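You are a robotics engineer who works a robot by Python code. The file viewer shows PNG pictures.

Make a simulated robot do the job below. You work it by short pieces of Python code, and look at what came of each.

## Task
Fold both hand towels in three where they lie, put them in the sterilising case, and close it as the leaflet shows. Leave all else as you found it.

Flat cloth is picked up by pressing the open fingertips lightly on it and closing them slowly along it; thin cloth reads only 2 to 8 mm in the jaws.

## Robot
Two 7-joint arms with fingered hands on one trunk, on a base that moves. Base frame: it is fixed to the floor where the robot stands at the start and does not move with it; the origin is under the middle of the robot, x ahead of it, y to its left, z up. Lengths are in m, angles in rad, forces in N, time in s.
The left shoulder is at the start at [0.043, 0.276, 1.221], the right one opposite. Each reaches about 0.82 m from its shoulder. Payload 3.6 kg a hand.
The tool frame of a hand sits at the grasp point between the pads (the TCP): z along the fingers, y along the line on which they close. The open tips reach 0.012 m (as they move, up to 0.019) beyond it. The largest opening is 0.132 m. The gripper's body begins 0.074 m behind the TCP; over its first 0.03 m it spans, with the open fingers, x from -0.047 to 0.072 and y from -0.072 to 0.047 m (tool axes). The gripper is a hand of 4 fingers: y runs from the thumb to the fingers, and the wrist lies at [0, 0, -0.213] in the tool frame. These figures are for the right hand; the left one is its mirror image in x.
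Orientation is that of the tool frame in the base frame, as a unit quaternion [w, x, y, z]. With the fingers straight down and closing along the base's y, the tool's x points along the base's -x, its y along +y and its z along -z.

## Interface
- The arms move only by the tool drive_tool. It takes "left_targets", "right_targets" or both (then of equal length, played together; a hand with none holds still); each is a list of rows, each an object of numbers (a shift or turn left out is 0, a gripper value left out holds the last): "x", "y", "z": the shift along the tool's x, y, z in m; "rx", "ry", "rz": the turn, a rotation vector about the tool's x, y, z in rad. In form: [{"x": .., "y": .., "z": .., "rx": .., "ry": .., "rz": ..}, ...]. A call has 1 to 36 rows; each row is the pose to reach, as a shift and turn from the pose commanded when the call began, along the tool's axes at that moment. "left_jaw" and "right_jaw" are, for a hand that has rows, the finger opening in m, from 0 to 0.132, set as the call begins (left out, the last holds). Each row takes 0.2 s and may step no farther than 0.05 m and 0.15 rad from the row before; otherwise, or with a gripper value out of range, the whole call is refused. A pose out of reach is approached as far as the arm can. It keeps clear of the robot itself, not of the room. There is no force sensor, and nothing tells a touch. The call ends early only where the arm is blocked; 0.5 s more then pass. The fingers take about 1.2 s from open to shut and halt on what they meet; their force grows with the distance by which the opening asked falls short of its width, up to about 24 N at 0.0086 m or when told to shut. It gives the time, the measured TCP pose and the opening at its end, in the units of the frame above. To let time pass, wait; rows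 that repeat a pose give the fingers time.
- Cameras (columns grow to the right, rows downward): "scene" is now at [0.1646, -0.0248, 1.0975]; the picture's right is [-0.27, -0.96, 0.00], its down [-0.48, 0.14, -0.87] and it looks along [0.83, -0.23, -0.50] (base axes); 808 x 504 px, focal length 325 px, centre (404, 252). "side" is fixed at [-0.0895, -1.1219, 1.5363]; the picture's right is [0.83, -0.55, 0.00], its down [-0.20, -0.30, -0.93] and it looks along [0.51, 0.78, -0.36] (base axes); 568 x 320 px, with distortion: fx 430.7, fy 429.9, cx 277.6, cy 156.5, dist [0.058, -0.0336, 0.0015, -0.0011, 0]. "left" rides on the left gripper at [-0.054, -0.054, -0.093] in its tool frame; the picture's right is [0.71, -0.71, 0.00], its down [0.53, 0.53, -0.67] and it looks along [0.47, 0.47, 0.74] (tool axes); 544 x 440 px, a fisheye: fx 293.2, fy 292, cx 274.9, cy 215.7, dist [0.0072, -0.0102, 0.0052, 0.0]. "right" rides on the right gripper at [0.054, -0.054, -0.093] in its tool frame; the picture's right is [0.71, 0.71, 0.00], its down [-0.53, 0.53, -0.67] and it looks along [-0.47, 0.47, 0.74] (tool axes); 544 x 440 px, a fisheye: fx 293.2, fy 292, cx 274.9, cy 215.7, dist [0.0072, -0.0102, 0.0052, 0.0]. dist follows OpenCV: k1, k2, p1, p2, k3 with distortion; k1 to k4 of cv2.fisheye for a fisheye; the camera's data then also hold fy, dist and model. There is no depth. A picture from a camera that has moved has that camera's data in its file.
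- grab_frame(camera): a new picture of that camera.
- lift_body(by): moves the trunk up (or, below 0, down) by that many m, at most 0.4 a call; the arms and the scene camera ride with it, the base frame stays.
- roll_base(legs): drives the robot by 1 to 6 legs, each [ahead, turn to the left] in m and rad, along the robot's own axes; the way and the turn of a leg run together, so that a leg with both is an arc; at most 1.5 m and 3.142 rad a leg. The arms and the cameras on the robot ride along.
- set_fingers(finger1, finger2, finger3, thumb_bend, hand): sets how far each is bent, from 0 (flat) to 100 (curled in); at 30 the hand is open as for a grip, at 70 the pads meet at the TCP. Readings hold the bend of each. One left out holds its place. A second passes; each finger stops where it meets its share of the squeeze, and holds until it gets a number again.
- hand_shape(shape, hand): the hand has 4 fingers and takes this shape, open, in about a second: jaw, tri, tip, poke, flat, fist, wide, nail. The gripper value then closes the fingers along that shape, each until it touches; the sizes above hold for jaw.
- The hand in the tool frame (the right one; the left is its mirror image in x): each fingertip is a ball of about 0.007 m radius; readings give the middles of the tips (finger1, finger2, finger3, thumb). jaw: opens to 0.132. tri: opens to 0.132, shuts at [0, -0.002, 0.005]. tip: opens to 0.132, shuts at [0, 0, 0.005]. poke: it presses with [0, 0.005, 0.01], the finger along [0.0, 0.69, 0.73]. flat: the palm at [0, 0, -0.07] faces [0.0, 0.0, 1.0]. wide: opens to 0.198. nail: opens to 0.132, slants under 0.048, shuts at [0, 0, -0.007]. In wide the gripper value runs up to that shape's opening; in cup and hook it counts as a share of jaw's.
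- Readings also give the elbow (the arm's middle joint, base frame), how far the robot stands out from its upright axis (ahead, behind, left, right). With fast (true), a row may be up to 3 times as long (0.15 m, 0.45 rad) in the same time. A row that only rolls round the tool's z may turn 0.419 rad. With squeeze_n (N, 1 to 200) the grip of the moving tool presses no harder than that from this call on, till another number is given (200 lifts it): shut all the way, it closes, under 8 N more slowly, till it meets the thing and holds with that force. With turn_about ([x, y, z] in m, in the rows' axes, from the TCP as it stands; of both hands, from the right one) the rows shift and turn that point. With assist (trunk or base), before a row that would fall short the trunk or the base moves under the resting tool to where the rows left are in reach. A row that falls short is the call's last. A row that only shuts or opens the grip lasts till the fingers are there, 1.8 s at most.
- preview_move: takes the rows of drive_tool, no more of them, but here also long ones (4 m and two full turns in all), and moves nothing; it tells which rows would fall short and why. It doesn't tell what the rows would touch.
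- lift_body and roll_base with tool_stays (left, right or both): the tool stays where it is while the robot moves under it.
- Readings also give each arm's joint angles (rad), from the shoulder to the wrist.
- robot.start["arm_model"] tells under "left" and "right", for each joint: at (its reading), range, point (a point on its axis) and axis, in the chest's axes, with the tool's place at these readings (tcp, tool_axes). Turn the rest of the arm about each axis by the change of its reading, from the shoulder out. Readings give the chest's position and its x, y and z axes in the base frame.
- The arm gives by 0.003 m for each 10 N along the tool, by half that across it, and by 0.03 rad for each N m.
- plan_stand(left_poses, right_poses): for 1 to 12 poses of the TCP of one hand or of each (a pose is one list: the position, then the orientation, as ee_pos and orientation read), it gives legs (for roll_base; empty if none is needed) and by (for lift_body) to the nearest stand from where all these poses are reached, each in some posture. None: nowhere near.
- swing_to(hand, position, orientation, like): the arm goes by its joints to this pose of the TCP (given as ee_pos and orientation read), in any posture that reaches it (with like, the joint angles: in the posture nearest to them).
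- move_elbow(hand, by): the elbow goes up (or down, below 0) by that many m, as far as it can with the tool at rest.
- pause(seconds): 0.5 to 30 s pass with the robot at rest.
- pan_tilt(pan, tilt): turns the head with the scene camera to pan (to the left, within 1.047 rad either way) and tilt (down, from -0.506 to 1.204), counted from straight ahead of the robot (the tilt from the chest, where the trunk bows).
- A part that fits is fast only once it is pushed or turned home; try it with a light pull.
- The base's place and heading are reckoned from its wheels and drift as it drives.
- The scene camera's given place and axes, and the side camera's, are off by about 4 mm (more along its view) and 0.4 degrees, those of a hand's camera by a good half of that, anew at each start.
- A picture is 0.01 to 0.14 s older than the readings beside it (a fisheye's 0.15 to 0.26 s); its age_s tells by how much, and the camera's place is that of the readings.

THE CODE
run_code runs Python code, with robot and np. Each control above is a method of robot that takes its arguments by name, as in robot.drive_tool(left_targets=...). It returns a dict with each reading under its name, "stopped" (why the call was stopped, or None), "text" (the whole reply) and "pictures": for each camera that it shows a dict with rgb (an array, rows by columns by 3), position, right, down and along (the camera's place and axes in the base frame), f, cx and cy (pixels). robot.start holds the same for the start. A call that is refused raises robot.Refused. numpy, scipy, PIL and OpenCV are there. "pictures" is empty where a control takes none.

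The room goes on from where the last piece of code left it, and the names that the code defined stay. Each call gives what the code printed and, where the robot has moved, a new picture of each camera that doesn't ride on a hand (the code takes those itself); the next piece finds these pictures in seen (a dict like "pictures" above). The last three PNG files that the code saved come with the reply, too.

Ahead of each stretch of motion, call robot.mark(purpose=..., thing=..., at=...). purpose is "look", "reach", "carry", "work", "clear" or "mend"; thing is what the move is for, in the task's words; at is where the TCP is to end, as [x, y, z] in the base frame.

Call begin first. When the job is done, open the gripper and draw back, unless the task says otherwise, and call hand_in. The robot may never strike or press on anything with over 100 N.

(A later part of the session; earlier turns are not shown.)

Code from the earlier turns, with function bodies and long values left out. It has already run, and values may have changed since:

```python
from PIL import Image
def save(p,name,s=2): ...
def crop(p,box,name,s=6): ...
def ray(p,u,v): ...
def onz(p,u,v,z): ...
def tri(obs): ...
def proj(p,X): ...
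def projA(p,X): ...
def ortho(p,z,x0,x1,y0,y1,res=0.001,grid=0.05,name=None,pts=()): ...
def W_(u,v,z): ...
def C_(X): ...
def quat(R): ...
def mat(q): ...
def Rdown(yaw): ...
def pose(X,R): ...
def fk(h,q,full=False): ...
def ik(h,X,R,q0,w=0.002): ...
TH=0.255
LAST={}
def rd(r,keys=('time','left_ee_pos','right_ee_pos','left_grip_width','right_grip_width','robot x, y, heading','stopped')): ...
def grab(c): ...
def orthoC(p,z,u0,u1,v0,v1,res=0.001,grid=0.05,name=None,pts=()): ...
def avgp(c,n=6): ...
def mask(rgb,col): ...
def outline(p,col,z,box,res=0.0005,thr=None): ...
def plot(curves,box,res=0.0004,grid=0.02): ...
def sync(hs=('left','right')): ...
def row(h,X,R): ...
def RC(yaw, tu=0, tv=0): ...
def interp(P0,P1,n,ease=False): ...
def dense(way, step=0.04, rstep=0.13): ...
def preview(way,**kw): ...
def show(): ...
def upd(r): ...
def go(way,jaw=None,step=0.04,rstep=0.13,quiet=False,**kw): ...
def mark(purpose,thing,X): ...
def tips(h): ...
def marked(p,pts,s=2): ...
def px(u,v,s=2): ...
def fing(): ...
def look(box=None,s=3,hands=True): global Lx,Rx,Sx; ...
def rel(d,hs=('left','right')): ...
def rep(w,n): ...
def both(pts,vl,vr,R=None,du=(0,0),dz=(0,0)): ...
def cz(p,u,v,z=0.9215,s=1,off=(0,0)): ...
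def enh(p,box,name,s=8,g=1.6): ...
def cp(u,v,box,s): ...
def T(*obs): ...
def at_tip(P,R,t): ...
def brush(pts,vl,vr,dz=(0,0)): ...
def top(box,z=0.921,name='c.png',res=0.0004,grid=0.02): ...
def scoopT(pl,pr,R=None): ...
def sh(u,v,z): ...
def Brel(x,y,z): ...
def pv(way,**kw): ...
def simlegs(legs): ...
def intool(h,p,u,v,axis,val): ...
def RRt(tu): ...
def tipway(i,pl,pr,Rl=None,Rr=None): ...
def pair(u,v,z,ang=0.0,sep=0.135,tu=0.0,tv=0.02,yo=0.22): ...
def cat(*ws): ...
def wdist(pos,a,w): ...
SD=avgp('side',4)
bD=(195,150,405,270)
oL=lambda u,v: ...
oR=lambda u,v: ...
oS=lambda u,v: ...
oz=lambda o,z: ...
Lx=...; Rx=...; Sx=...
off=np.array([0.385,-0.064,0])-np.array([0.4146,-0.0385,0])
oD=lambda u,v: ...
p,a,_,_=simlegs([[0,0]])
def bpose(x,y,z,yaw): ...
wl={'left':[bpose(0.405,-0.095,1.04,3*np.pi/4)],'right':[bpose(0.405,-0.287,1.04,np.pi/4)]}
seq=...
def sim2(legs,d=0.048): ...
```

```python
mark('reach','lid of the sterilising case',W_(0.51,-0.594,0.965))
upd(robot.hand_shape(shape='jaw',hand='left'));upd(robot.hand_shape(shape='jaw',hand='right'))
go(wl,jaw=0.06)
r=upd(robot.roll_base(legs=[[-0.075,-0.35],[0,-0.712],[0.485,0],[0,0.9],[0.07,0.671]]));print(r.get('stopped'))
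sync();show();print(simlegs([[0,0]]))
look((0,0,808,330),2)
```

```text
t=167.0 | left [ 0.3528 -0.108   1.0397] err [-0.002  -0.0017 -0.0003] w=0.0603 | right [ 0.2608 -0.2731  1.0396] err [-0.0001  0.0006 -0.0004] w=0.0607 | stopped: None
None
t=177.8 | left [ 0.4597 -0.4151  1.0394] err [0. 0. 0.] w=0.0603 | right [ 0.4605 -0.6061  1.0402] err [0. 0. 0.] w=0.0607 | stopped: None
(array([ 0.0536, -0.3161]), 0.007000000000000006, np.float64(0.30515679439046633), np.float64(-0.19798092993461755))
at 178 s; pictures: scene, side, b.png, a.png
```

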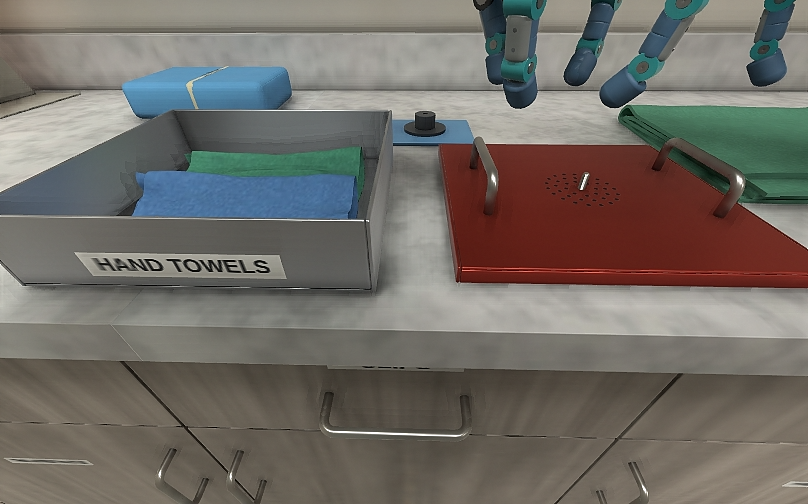

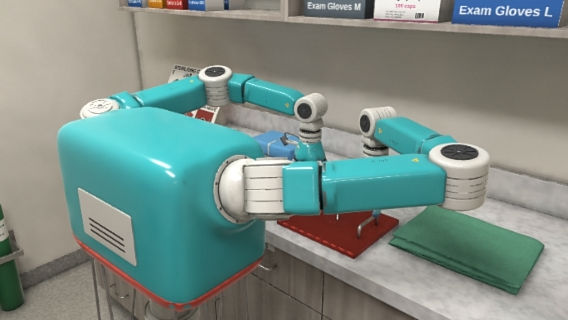

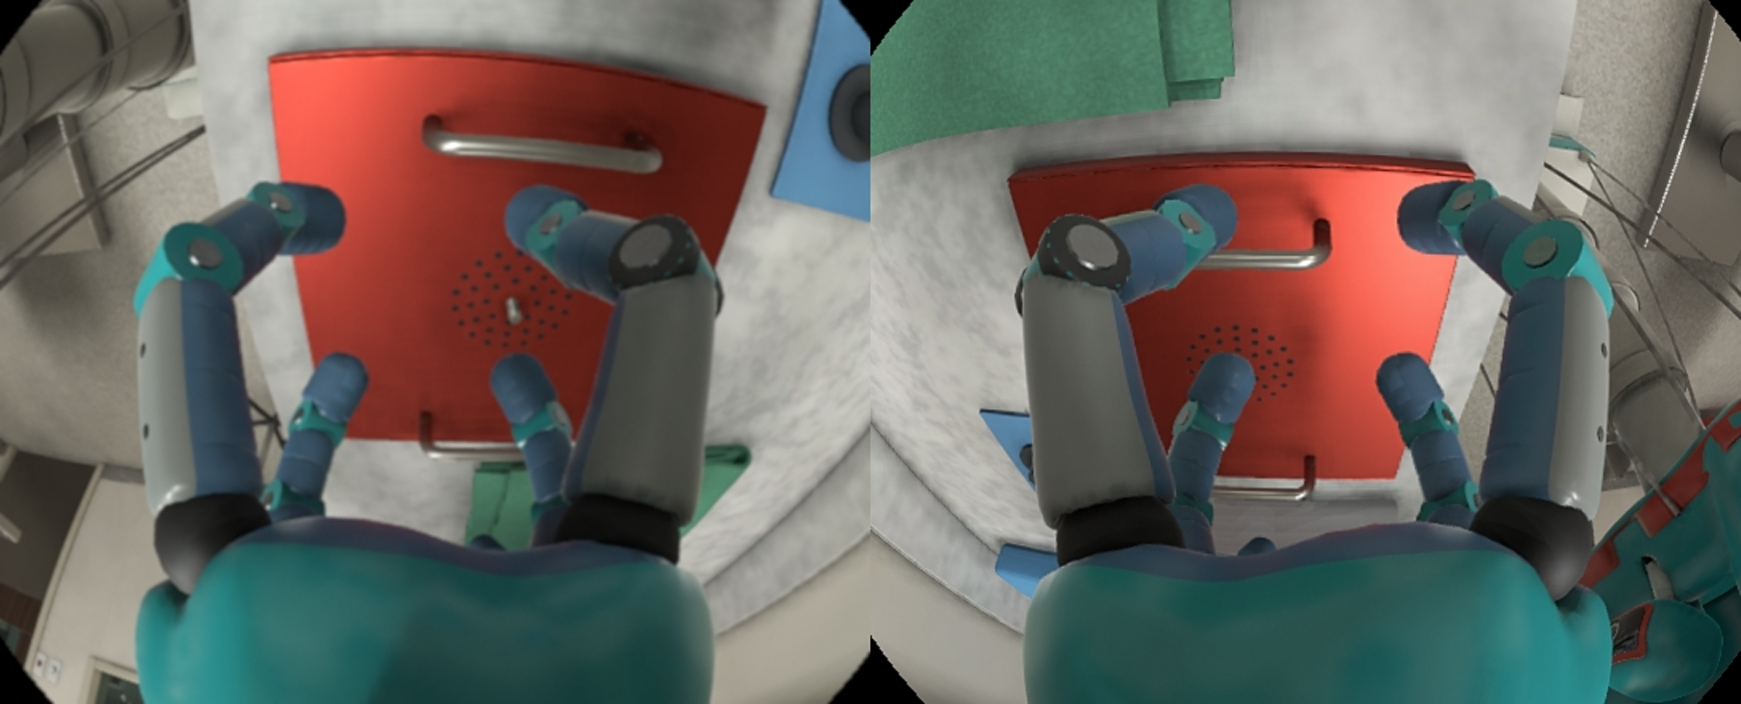

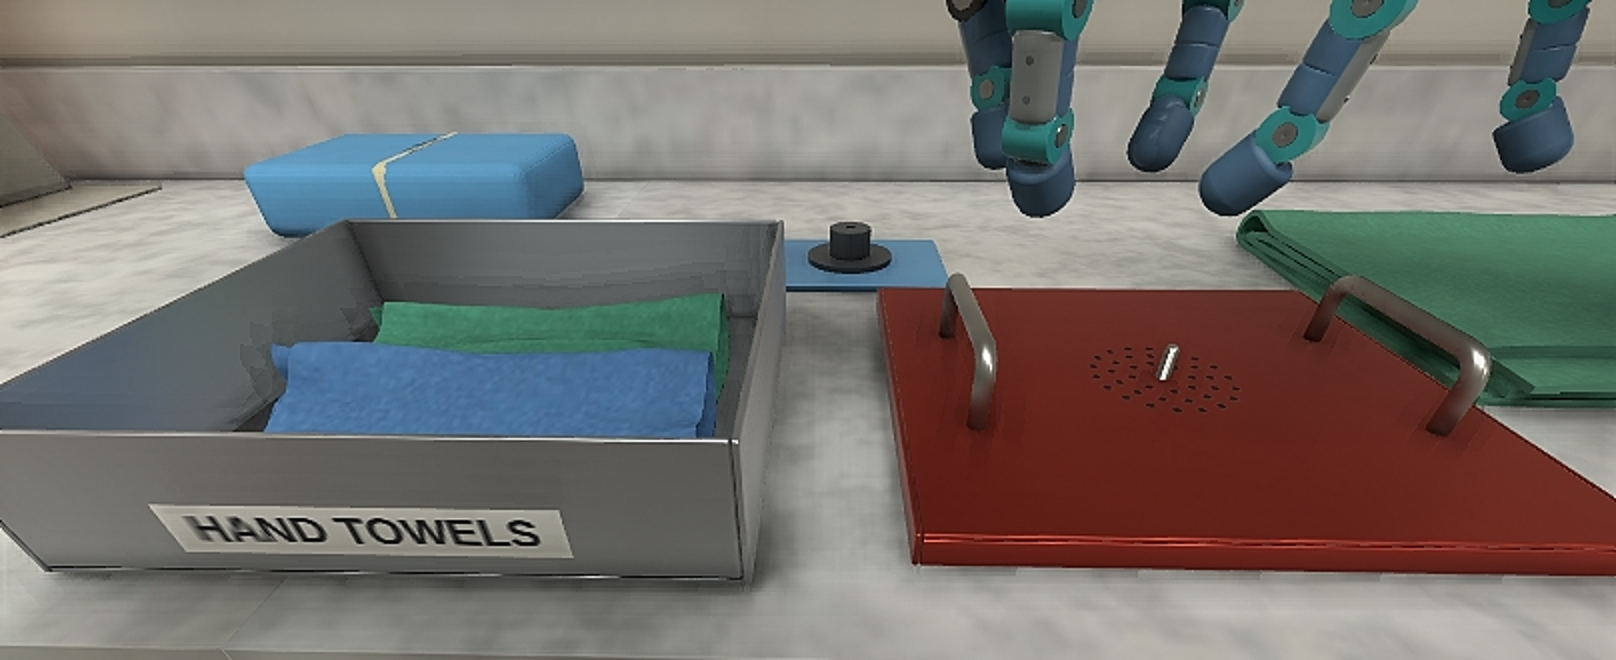

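```python
S9,L9,R9=Sx,Lx,Rx
s_=lambda u,v:(S9,*px(u,v,2)); l_=lambda u,v:(L9,*px(u,v,1.6)); r_=lambda u,v:(R9,*px(u-870.4,v,1.6))
print('Lh near foot',T(s_(979,424),l_(432,121),r_(1309,459)))
print('Lh far foot',T(s_(946,334),l_(633,138)))
print('Rh near foot',T(s_(1440,428),l_(425,414),r_(1321,225)))
print('pin top',T(s_(1172,347),l_(515,319)),'pin foot',T(s_(1164,378),l_(512,302)))
print('lid NL top',T(s_(918,535),l_(270,60),r_(1395,478)))
print('lid FL top',T(s_(877,290),l_(765,108)))
print('lid FR top',T(s_(1302,291),r_(1009,182)))
print('lid NR top',oz(r_(1474,177),0.934))
print('lid NL bot',oz(s_(914,565),0.92))
print('case bot NL',oz(s_(46,572),0.92),'NR',oz(s_(748,582),0.92))
for z in (0.975,0.98): print('case top',z,'NR',oz(s_(737,438),z),'FR',oz(s_(783,221),z),'FL',oz(s_(347,220),z))
print('edge',oz((S9,0,323),0.92),oz((S9,800,337),0.92))
print('cap',oz(s_(850,258),0.927),T(s_(850,258),l_(868,112)))
Image.fromarray(np.hstack([orthoC(p,0.934,0.37,0.66,-0.66,-0.35,res=0.0004,grid=0.02) for p in (L9,R9)])).save('a.png')
Image.fromarray(np.hstack([orthoC(p,0.964,0.37,0.66,-0.66,-0.35,res=0.0004,grid=0.02) for p in (L9,R9)])).save('b.png')
```

```text
Lh near foot (array([ 0.459 , -0.3917,  0.9351]), [0.0022, 0.0024, 0.002])
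Lh far foot (array([ 0.5464, -0.392 ,  0.9366]), [0.0013, 0.0013])
Rh near foot (array([ 0.4535, -0.5831,  0.9355]), [0.0043, 0.0036, 0.0025])
pin top (array([ 0.4996, -0.4872,  0.9507]), [0.0022, 0.0022]) pin foot (array([ 0.5002, -0.489 ,  0.9342]), [0.0025, 0.0025])
lid NL top (array([ 0.39  , -0.3587,  0.9324]), [0.0008, 0.0004, 0.001])
lid FL top (array([ 0.6151, -0.3626,  0.9348]), [0.0008, 0.0008])
lid FR top (array([ 0.6082, -0.6181,  0.9388]), [0.0018, 0.0018])
lid NR top [ 0.3855 -0.6099  0.934 ]
lid NL bot [ 0.3867 -0.3585  0.92  ]
case bot NL [ 0.3816 -0.0473  0.92  ] NR [ 0.3778 -0.299   0.92  ]
case top 0.975 NR [ 0.3859 -0.2982  0.975 ] FR [ 0.6167 -0.3043  0.975 ] FL [ 0.6175 -0.0485  0.975 ]
case top 0.98 NR [ 0.3782 -0.2993  0.98  ] FR [ 0.5986 -0.3051  0.98  ] FL [ 0.5994 -0.0608  0.98  ]
edge [ 0.3483 -0.0634  0.92  ] [ 0.3399 -0.5624  0.92  ]
cap [ 0.6981 -0.3491  0.927 ] (array([ 0.6993, -0.3476,  0.9267]), [0.0015, 0.0015])
at 178 s; pictures: a.png, b.png
```

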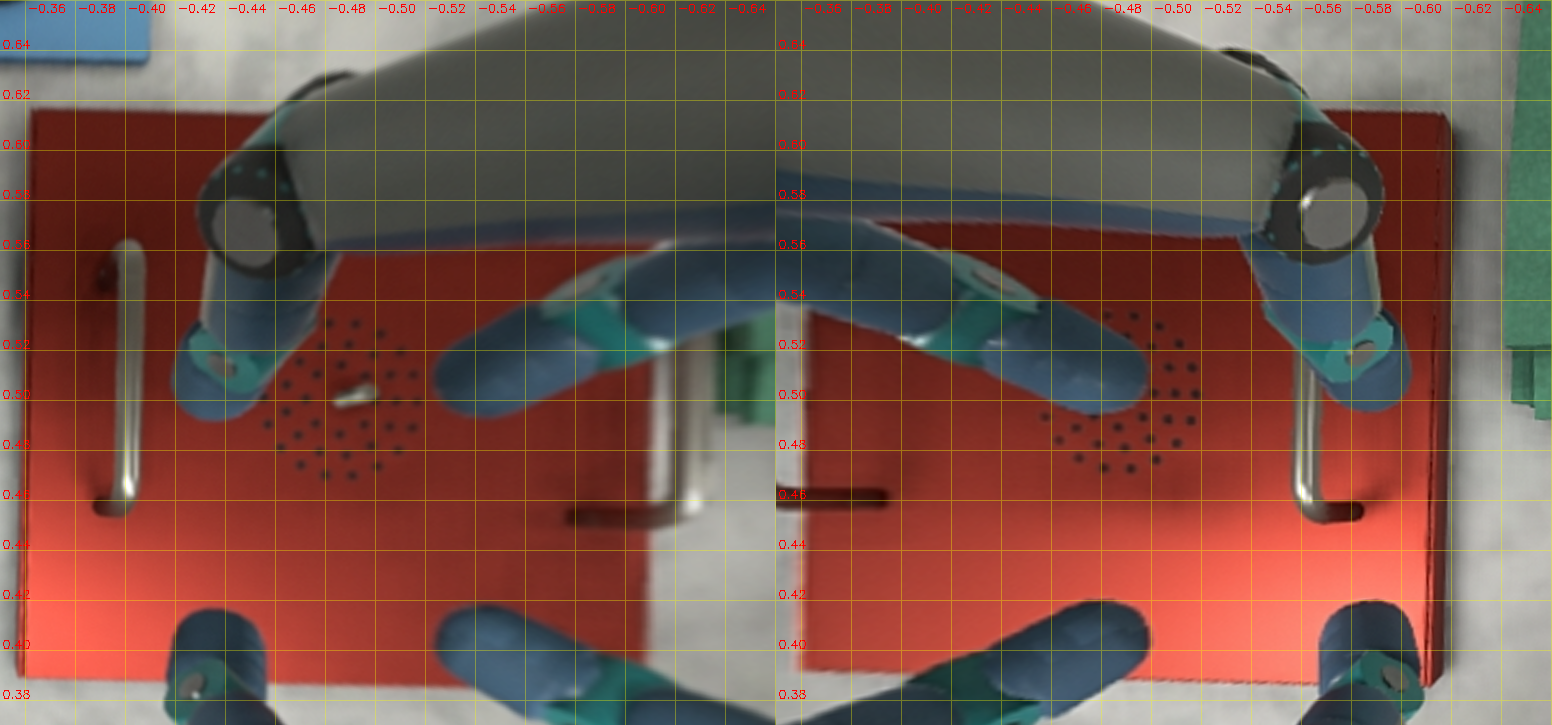

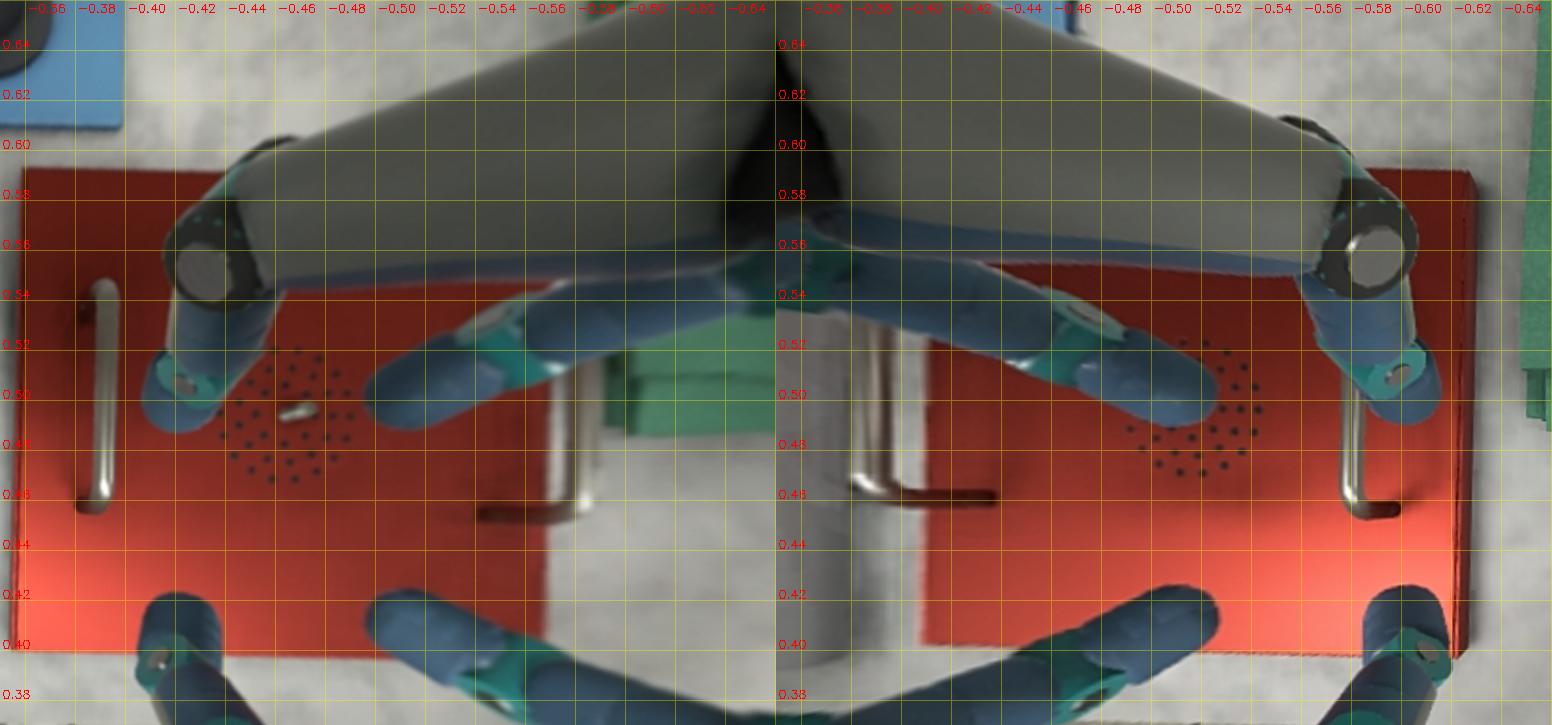

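```python
def lidp(u,v,z,ang=-0.017,sep=0.190,dz=0):
    d=np.array([-np.sin(ang),np.cos(ang)])*sep/2
    return {'left':[(W_(u+d[0],v+d[1],z+dz),RC(3*np.pi/4+ang))],'right':[(W_(u-d[0],v-d[1],z-dz),RC(np.pi/4+ang))]}
w=cat(lidp(0.498,-0.489,1.005),lidp(0.5015,-0.487,0.985),lidp(0.5015,-0.487,0.966))
s=pv(cat(w,lidp(0.5015,-0.487,1.04),lidp(0.493,-0.176,1.04),lidp(0.493,-0.176,1.0)));print(s)
if 'every row' in s:
    mark('reach','lid of the sterilising case',w['right'][-1][0])
    go(w)
    look((400,20,808,300),4)
    Image.fromarray(np.hstack([orthoC(p,0.963,0.42,0.58,*vv,res=0.0002,grid=0.01,pts=[C_(t) for t in tips(h)]+[C_(LAST[h+'_ee_pos'])]) for p,vv,h in ((Lx,(-0.46,-0.33),'left'),(Rx,(-0.65,-0.52),'right'))])).save('c.png')
```

```text
every row is in reach
t=179.1 | left [ 0.5038 -0.3935  0.9673] err [ 0.0007 -0.0015  0.0013] w=0.0603 | right [ 0.4989 -0.5828  0.9648] err [-0.001  -0.0008 -0.0012] w=0.0607 | stopped: None
at 179 s; pictures: scene, side, b.png, a.png, c.png
```

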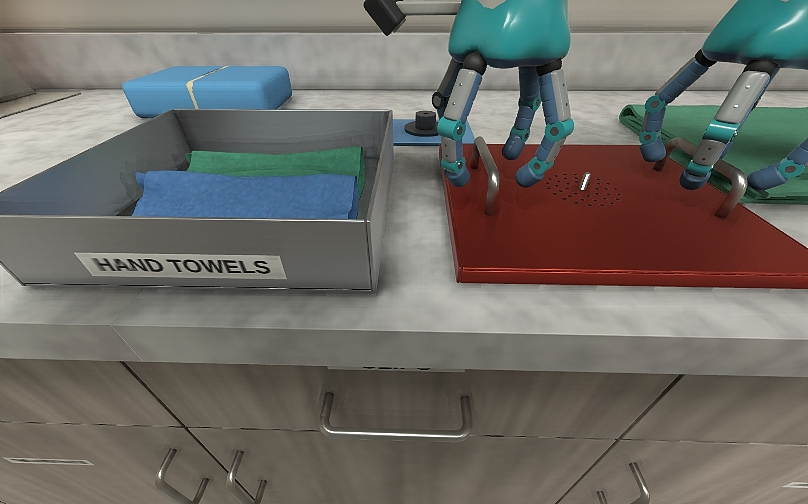

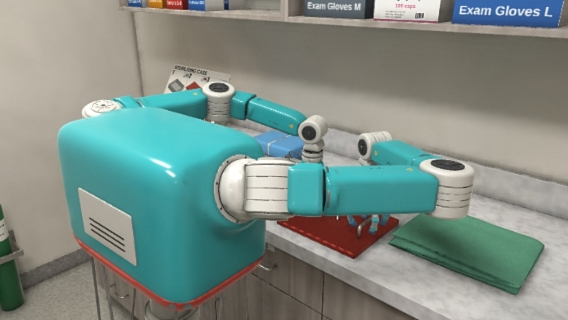

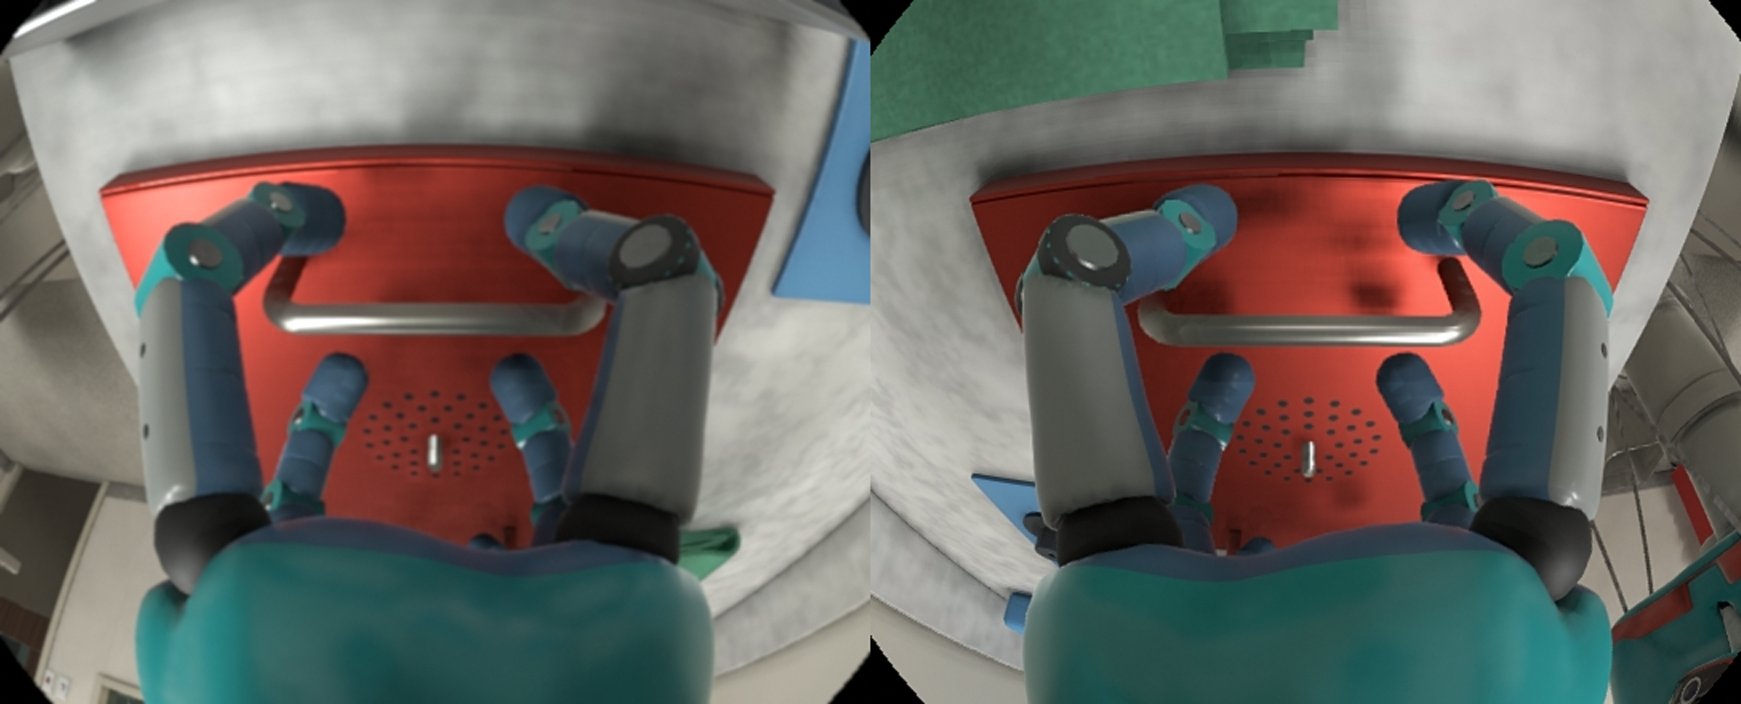

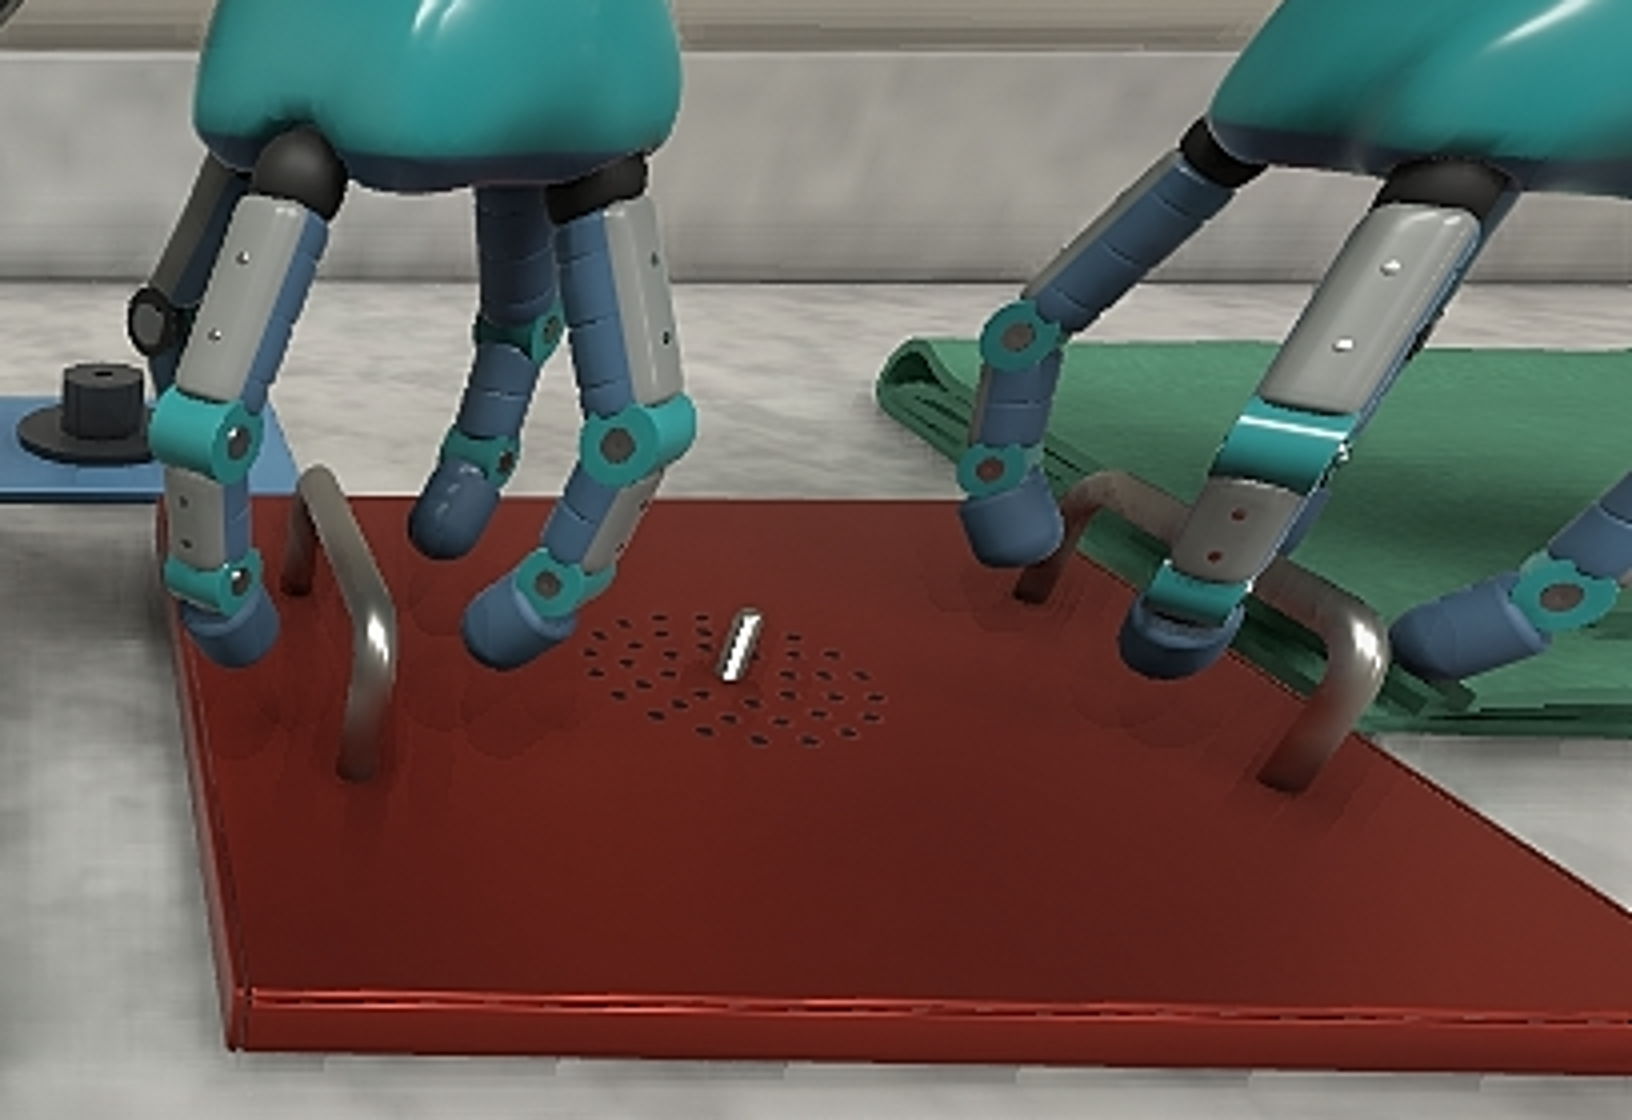

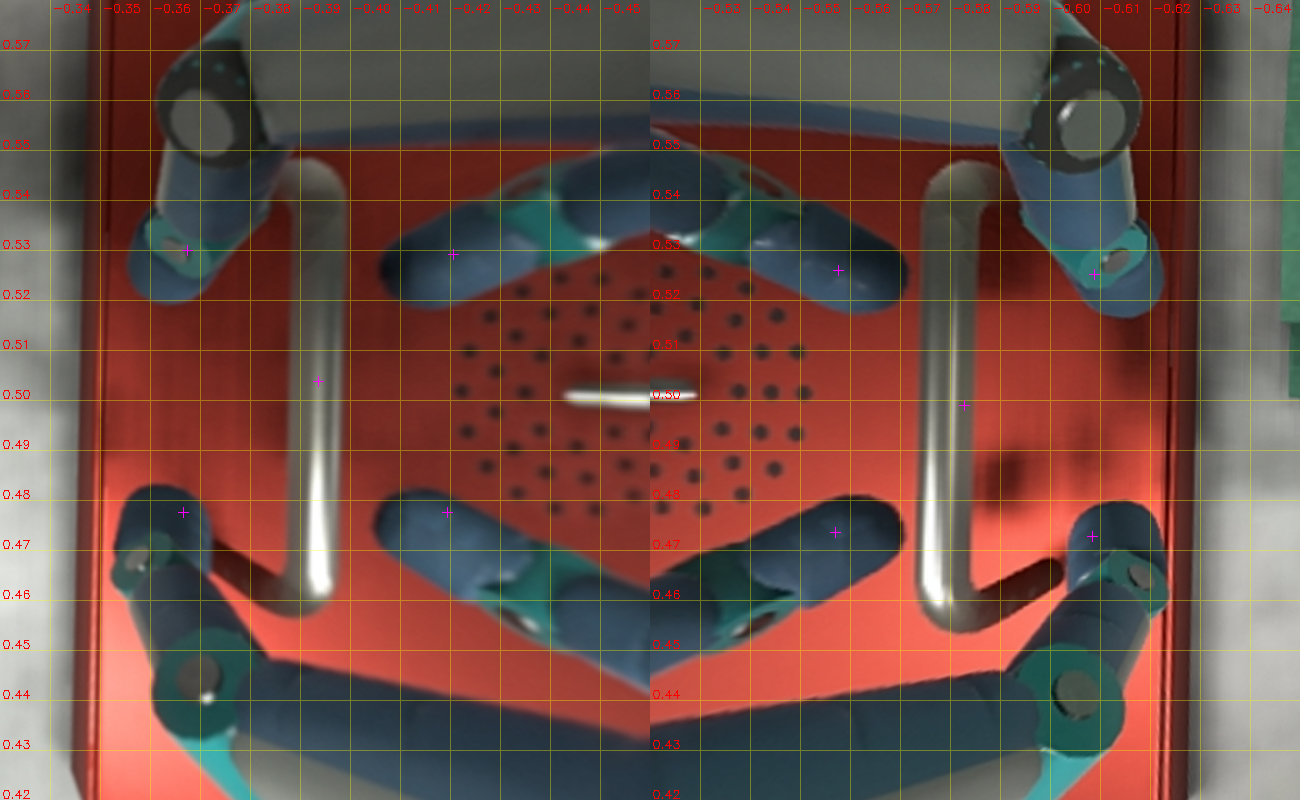

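```python
w=lidp(0.5015,-0.487,0.967,dz=-0.001)
go(w,jaw=0.0,squeeze_n=20)
for h in ('left','right'): print(LAST[h+'_bend'],np.round(LAST[h+'_fingertips'],4).tolist())
fing()
look((400,20,808,300),4)
```

```text
t=179.8 | left [ 0.5055 -0.393   0.9669] err [ 0.0024 -0.001   0.0009] w=0.0458 | right [ 0.5001 -0.5821  0.9669] err [ 0.0003 -0.0001 -0.0011] w=0.0479 | stopped: None
[56.0, 56.0, 56.0, 56.0] [[-0.0301, -0.0004, 0.005], [-0.0004, 0.0307, 0.0049], [0.0296, 0.0, 0.0058], [0.0, -0.0281, 0.0047]]
[56.0, 56.0, 56.0, 55.0] [[0.0304, 0.0001, 0.0052], [0.0007, 0.0306, 0.0055], [-0.03, -0.0004, 0.0056], [-0.0002, -0.0293, 0.0044]]
   left [56.0, 56.0, 56.0, 56.0] [-0.0004  0.0307  0.0049  0.     -0.0281  0.0047] tipz [0.9619 0.9621 0.9611 0.9621] rot [-0.0007  0.0027 -0.0056]
   right [56.0, 56.0, 56.0, 55.0] [ 0.0007  0.0306  0.0055 -0.0002 -0.0293  0.0044] tipz [0.9617 0.9615 0.9613 0.9624] rot [ 0.0019  0.0005 -0.0012]
at 180 s; pictures: scene, side, b.png, a.png
```

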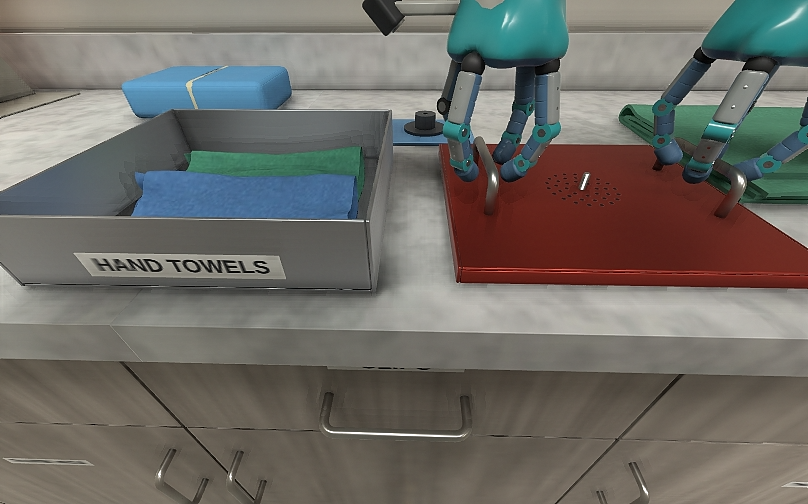

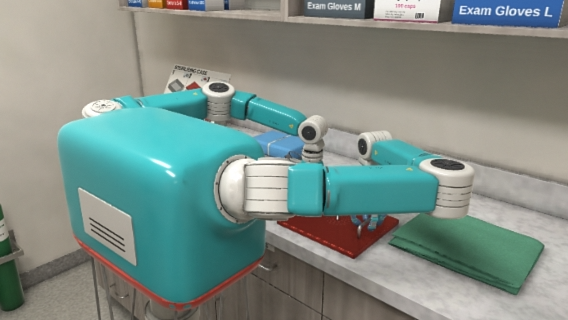

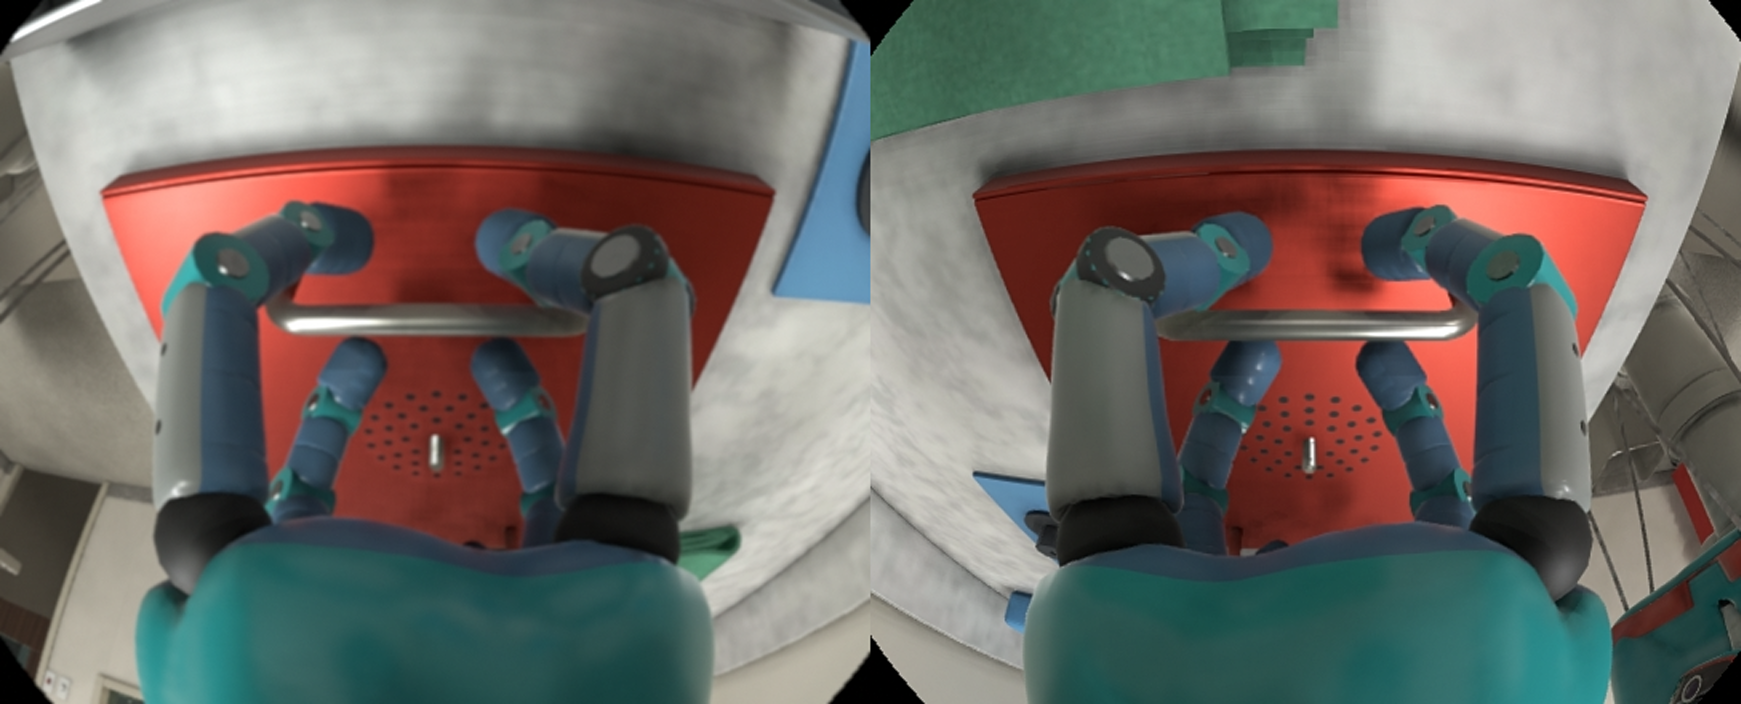

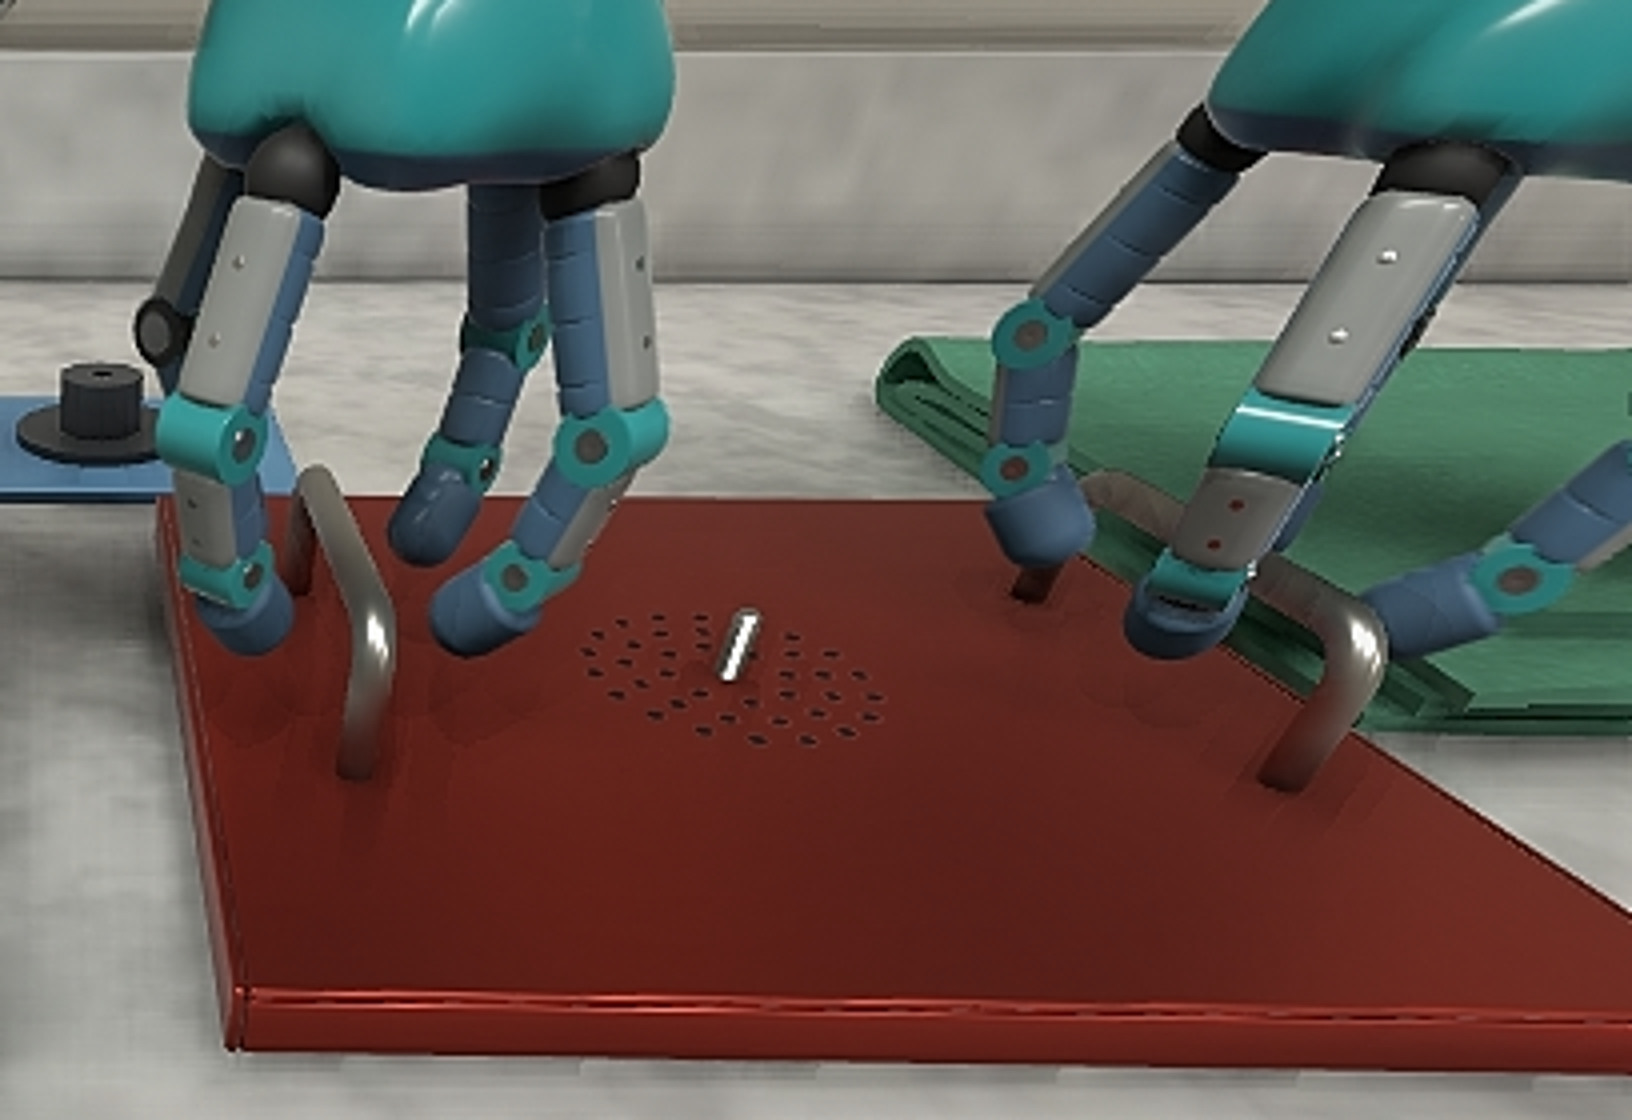

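```python
r=upd(robot.drive_tool(left_targets=[{}],right_targets=[{}],left_jaw=0.0,right_jaw=0.0));show()
for h in ('left','right'): print(LAST[h+'_bend'],np.round(LAST[h+'_fingertips'],4).tolist())
fing()
look((400,20,808,300),4)
```

```text
t=182.7 | left [ 0.5056 -0.3928  0.9666] err [ 0.0024 -0.0008  0.0006] w=0.0067 | right [ 0.5008 -0.5828  0.9664] err [ 0.0009 -0.0008 -0.0016] w=0.0063 | stopped: None
[71.0, 70.0, 71.0, 67.0] [[-0.0051, 0.0006, 0.004], [-0.0002, 0.007, 0.0037], [0.0049, 0.0006, 0.003], [-0.0004, -0.0076, 0.0036]]
[72.0, 71.0, 71.0, 68.0] [[0.0046, -0.0001, 0.0029], [0.0004, 0.0062, 0.003], [-0.0055, 0.0, 0.0041], [0.0, -0.0072, 0.0024]]
   left [71.0, 70.0, 71.0, 67.0] [-0.0002  0.007   0.0037 -0.0004 -0.0076  0.0036] tipz [0.9626 0.9629 0.9636 0.963 ] rot [-0.0007  0.0027 -0.0056]
   right [72.0, 71.0, 71.0, 68.0] [ 0.0004  0.0062  0.003   0.     -0.0072  0.0024] tipz [0.9635 0.9634 0.9623 0.964 ] rot [ 0.0019  0.0005 -0.0012]
at 183 s; pictures: scene, side, b.png, a.png
```

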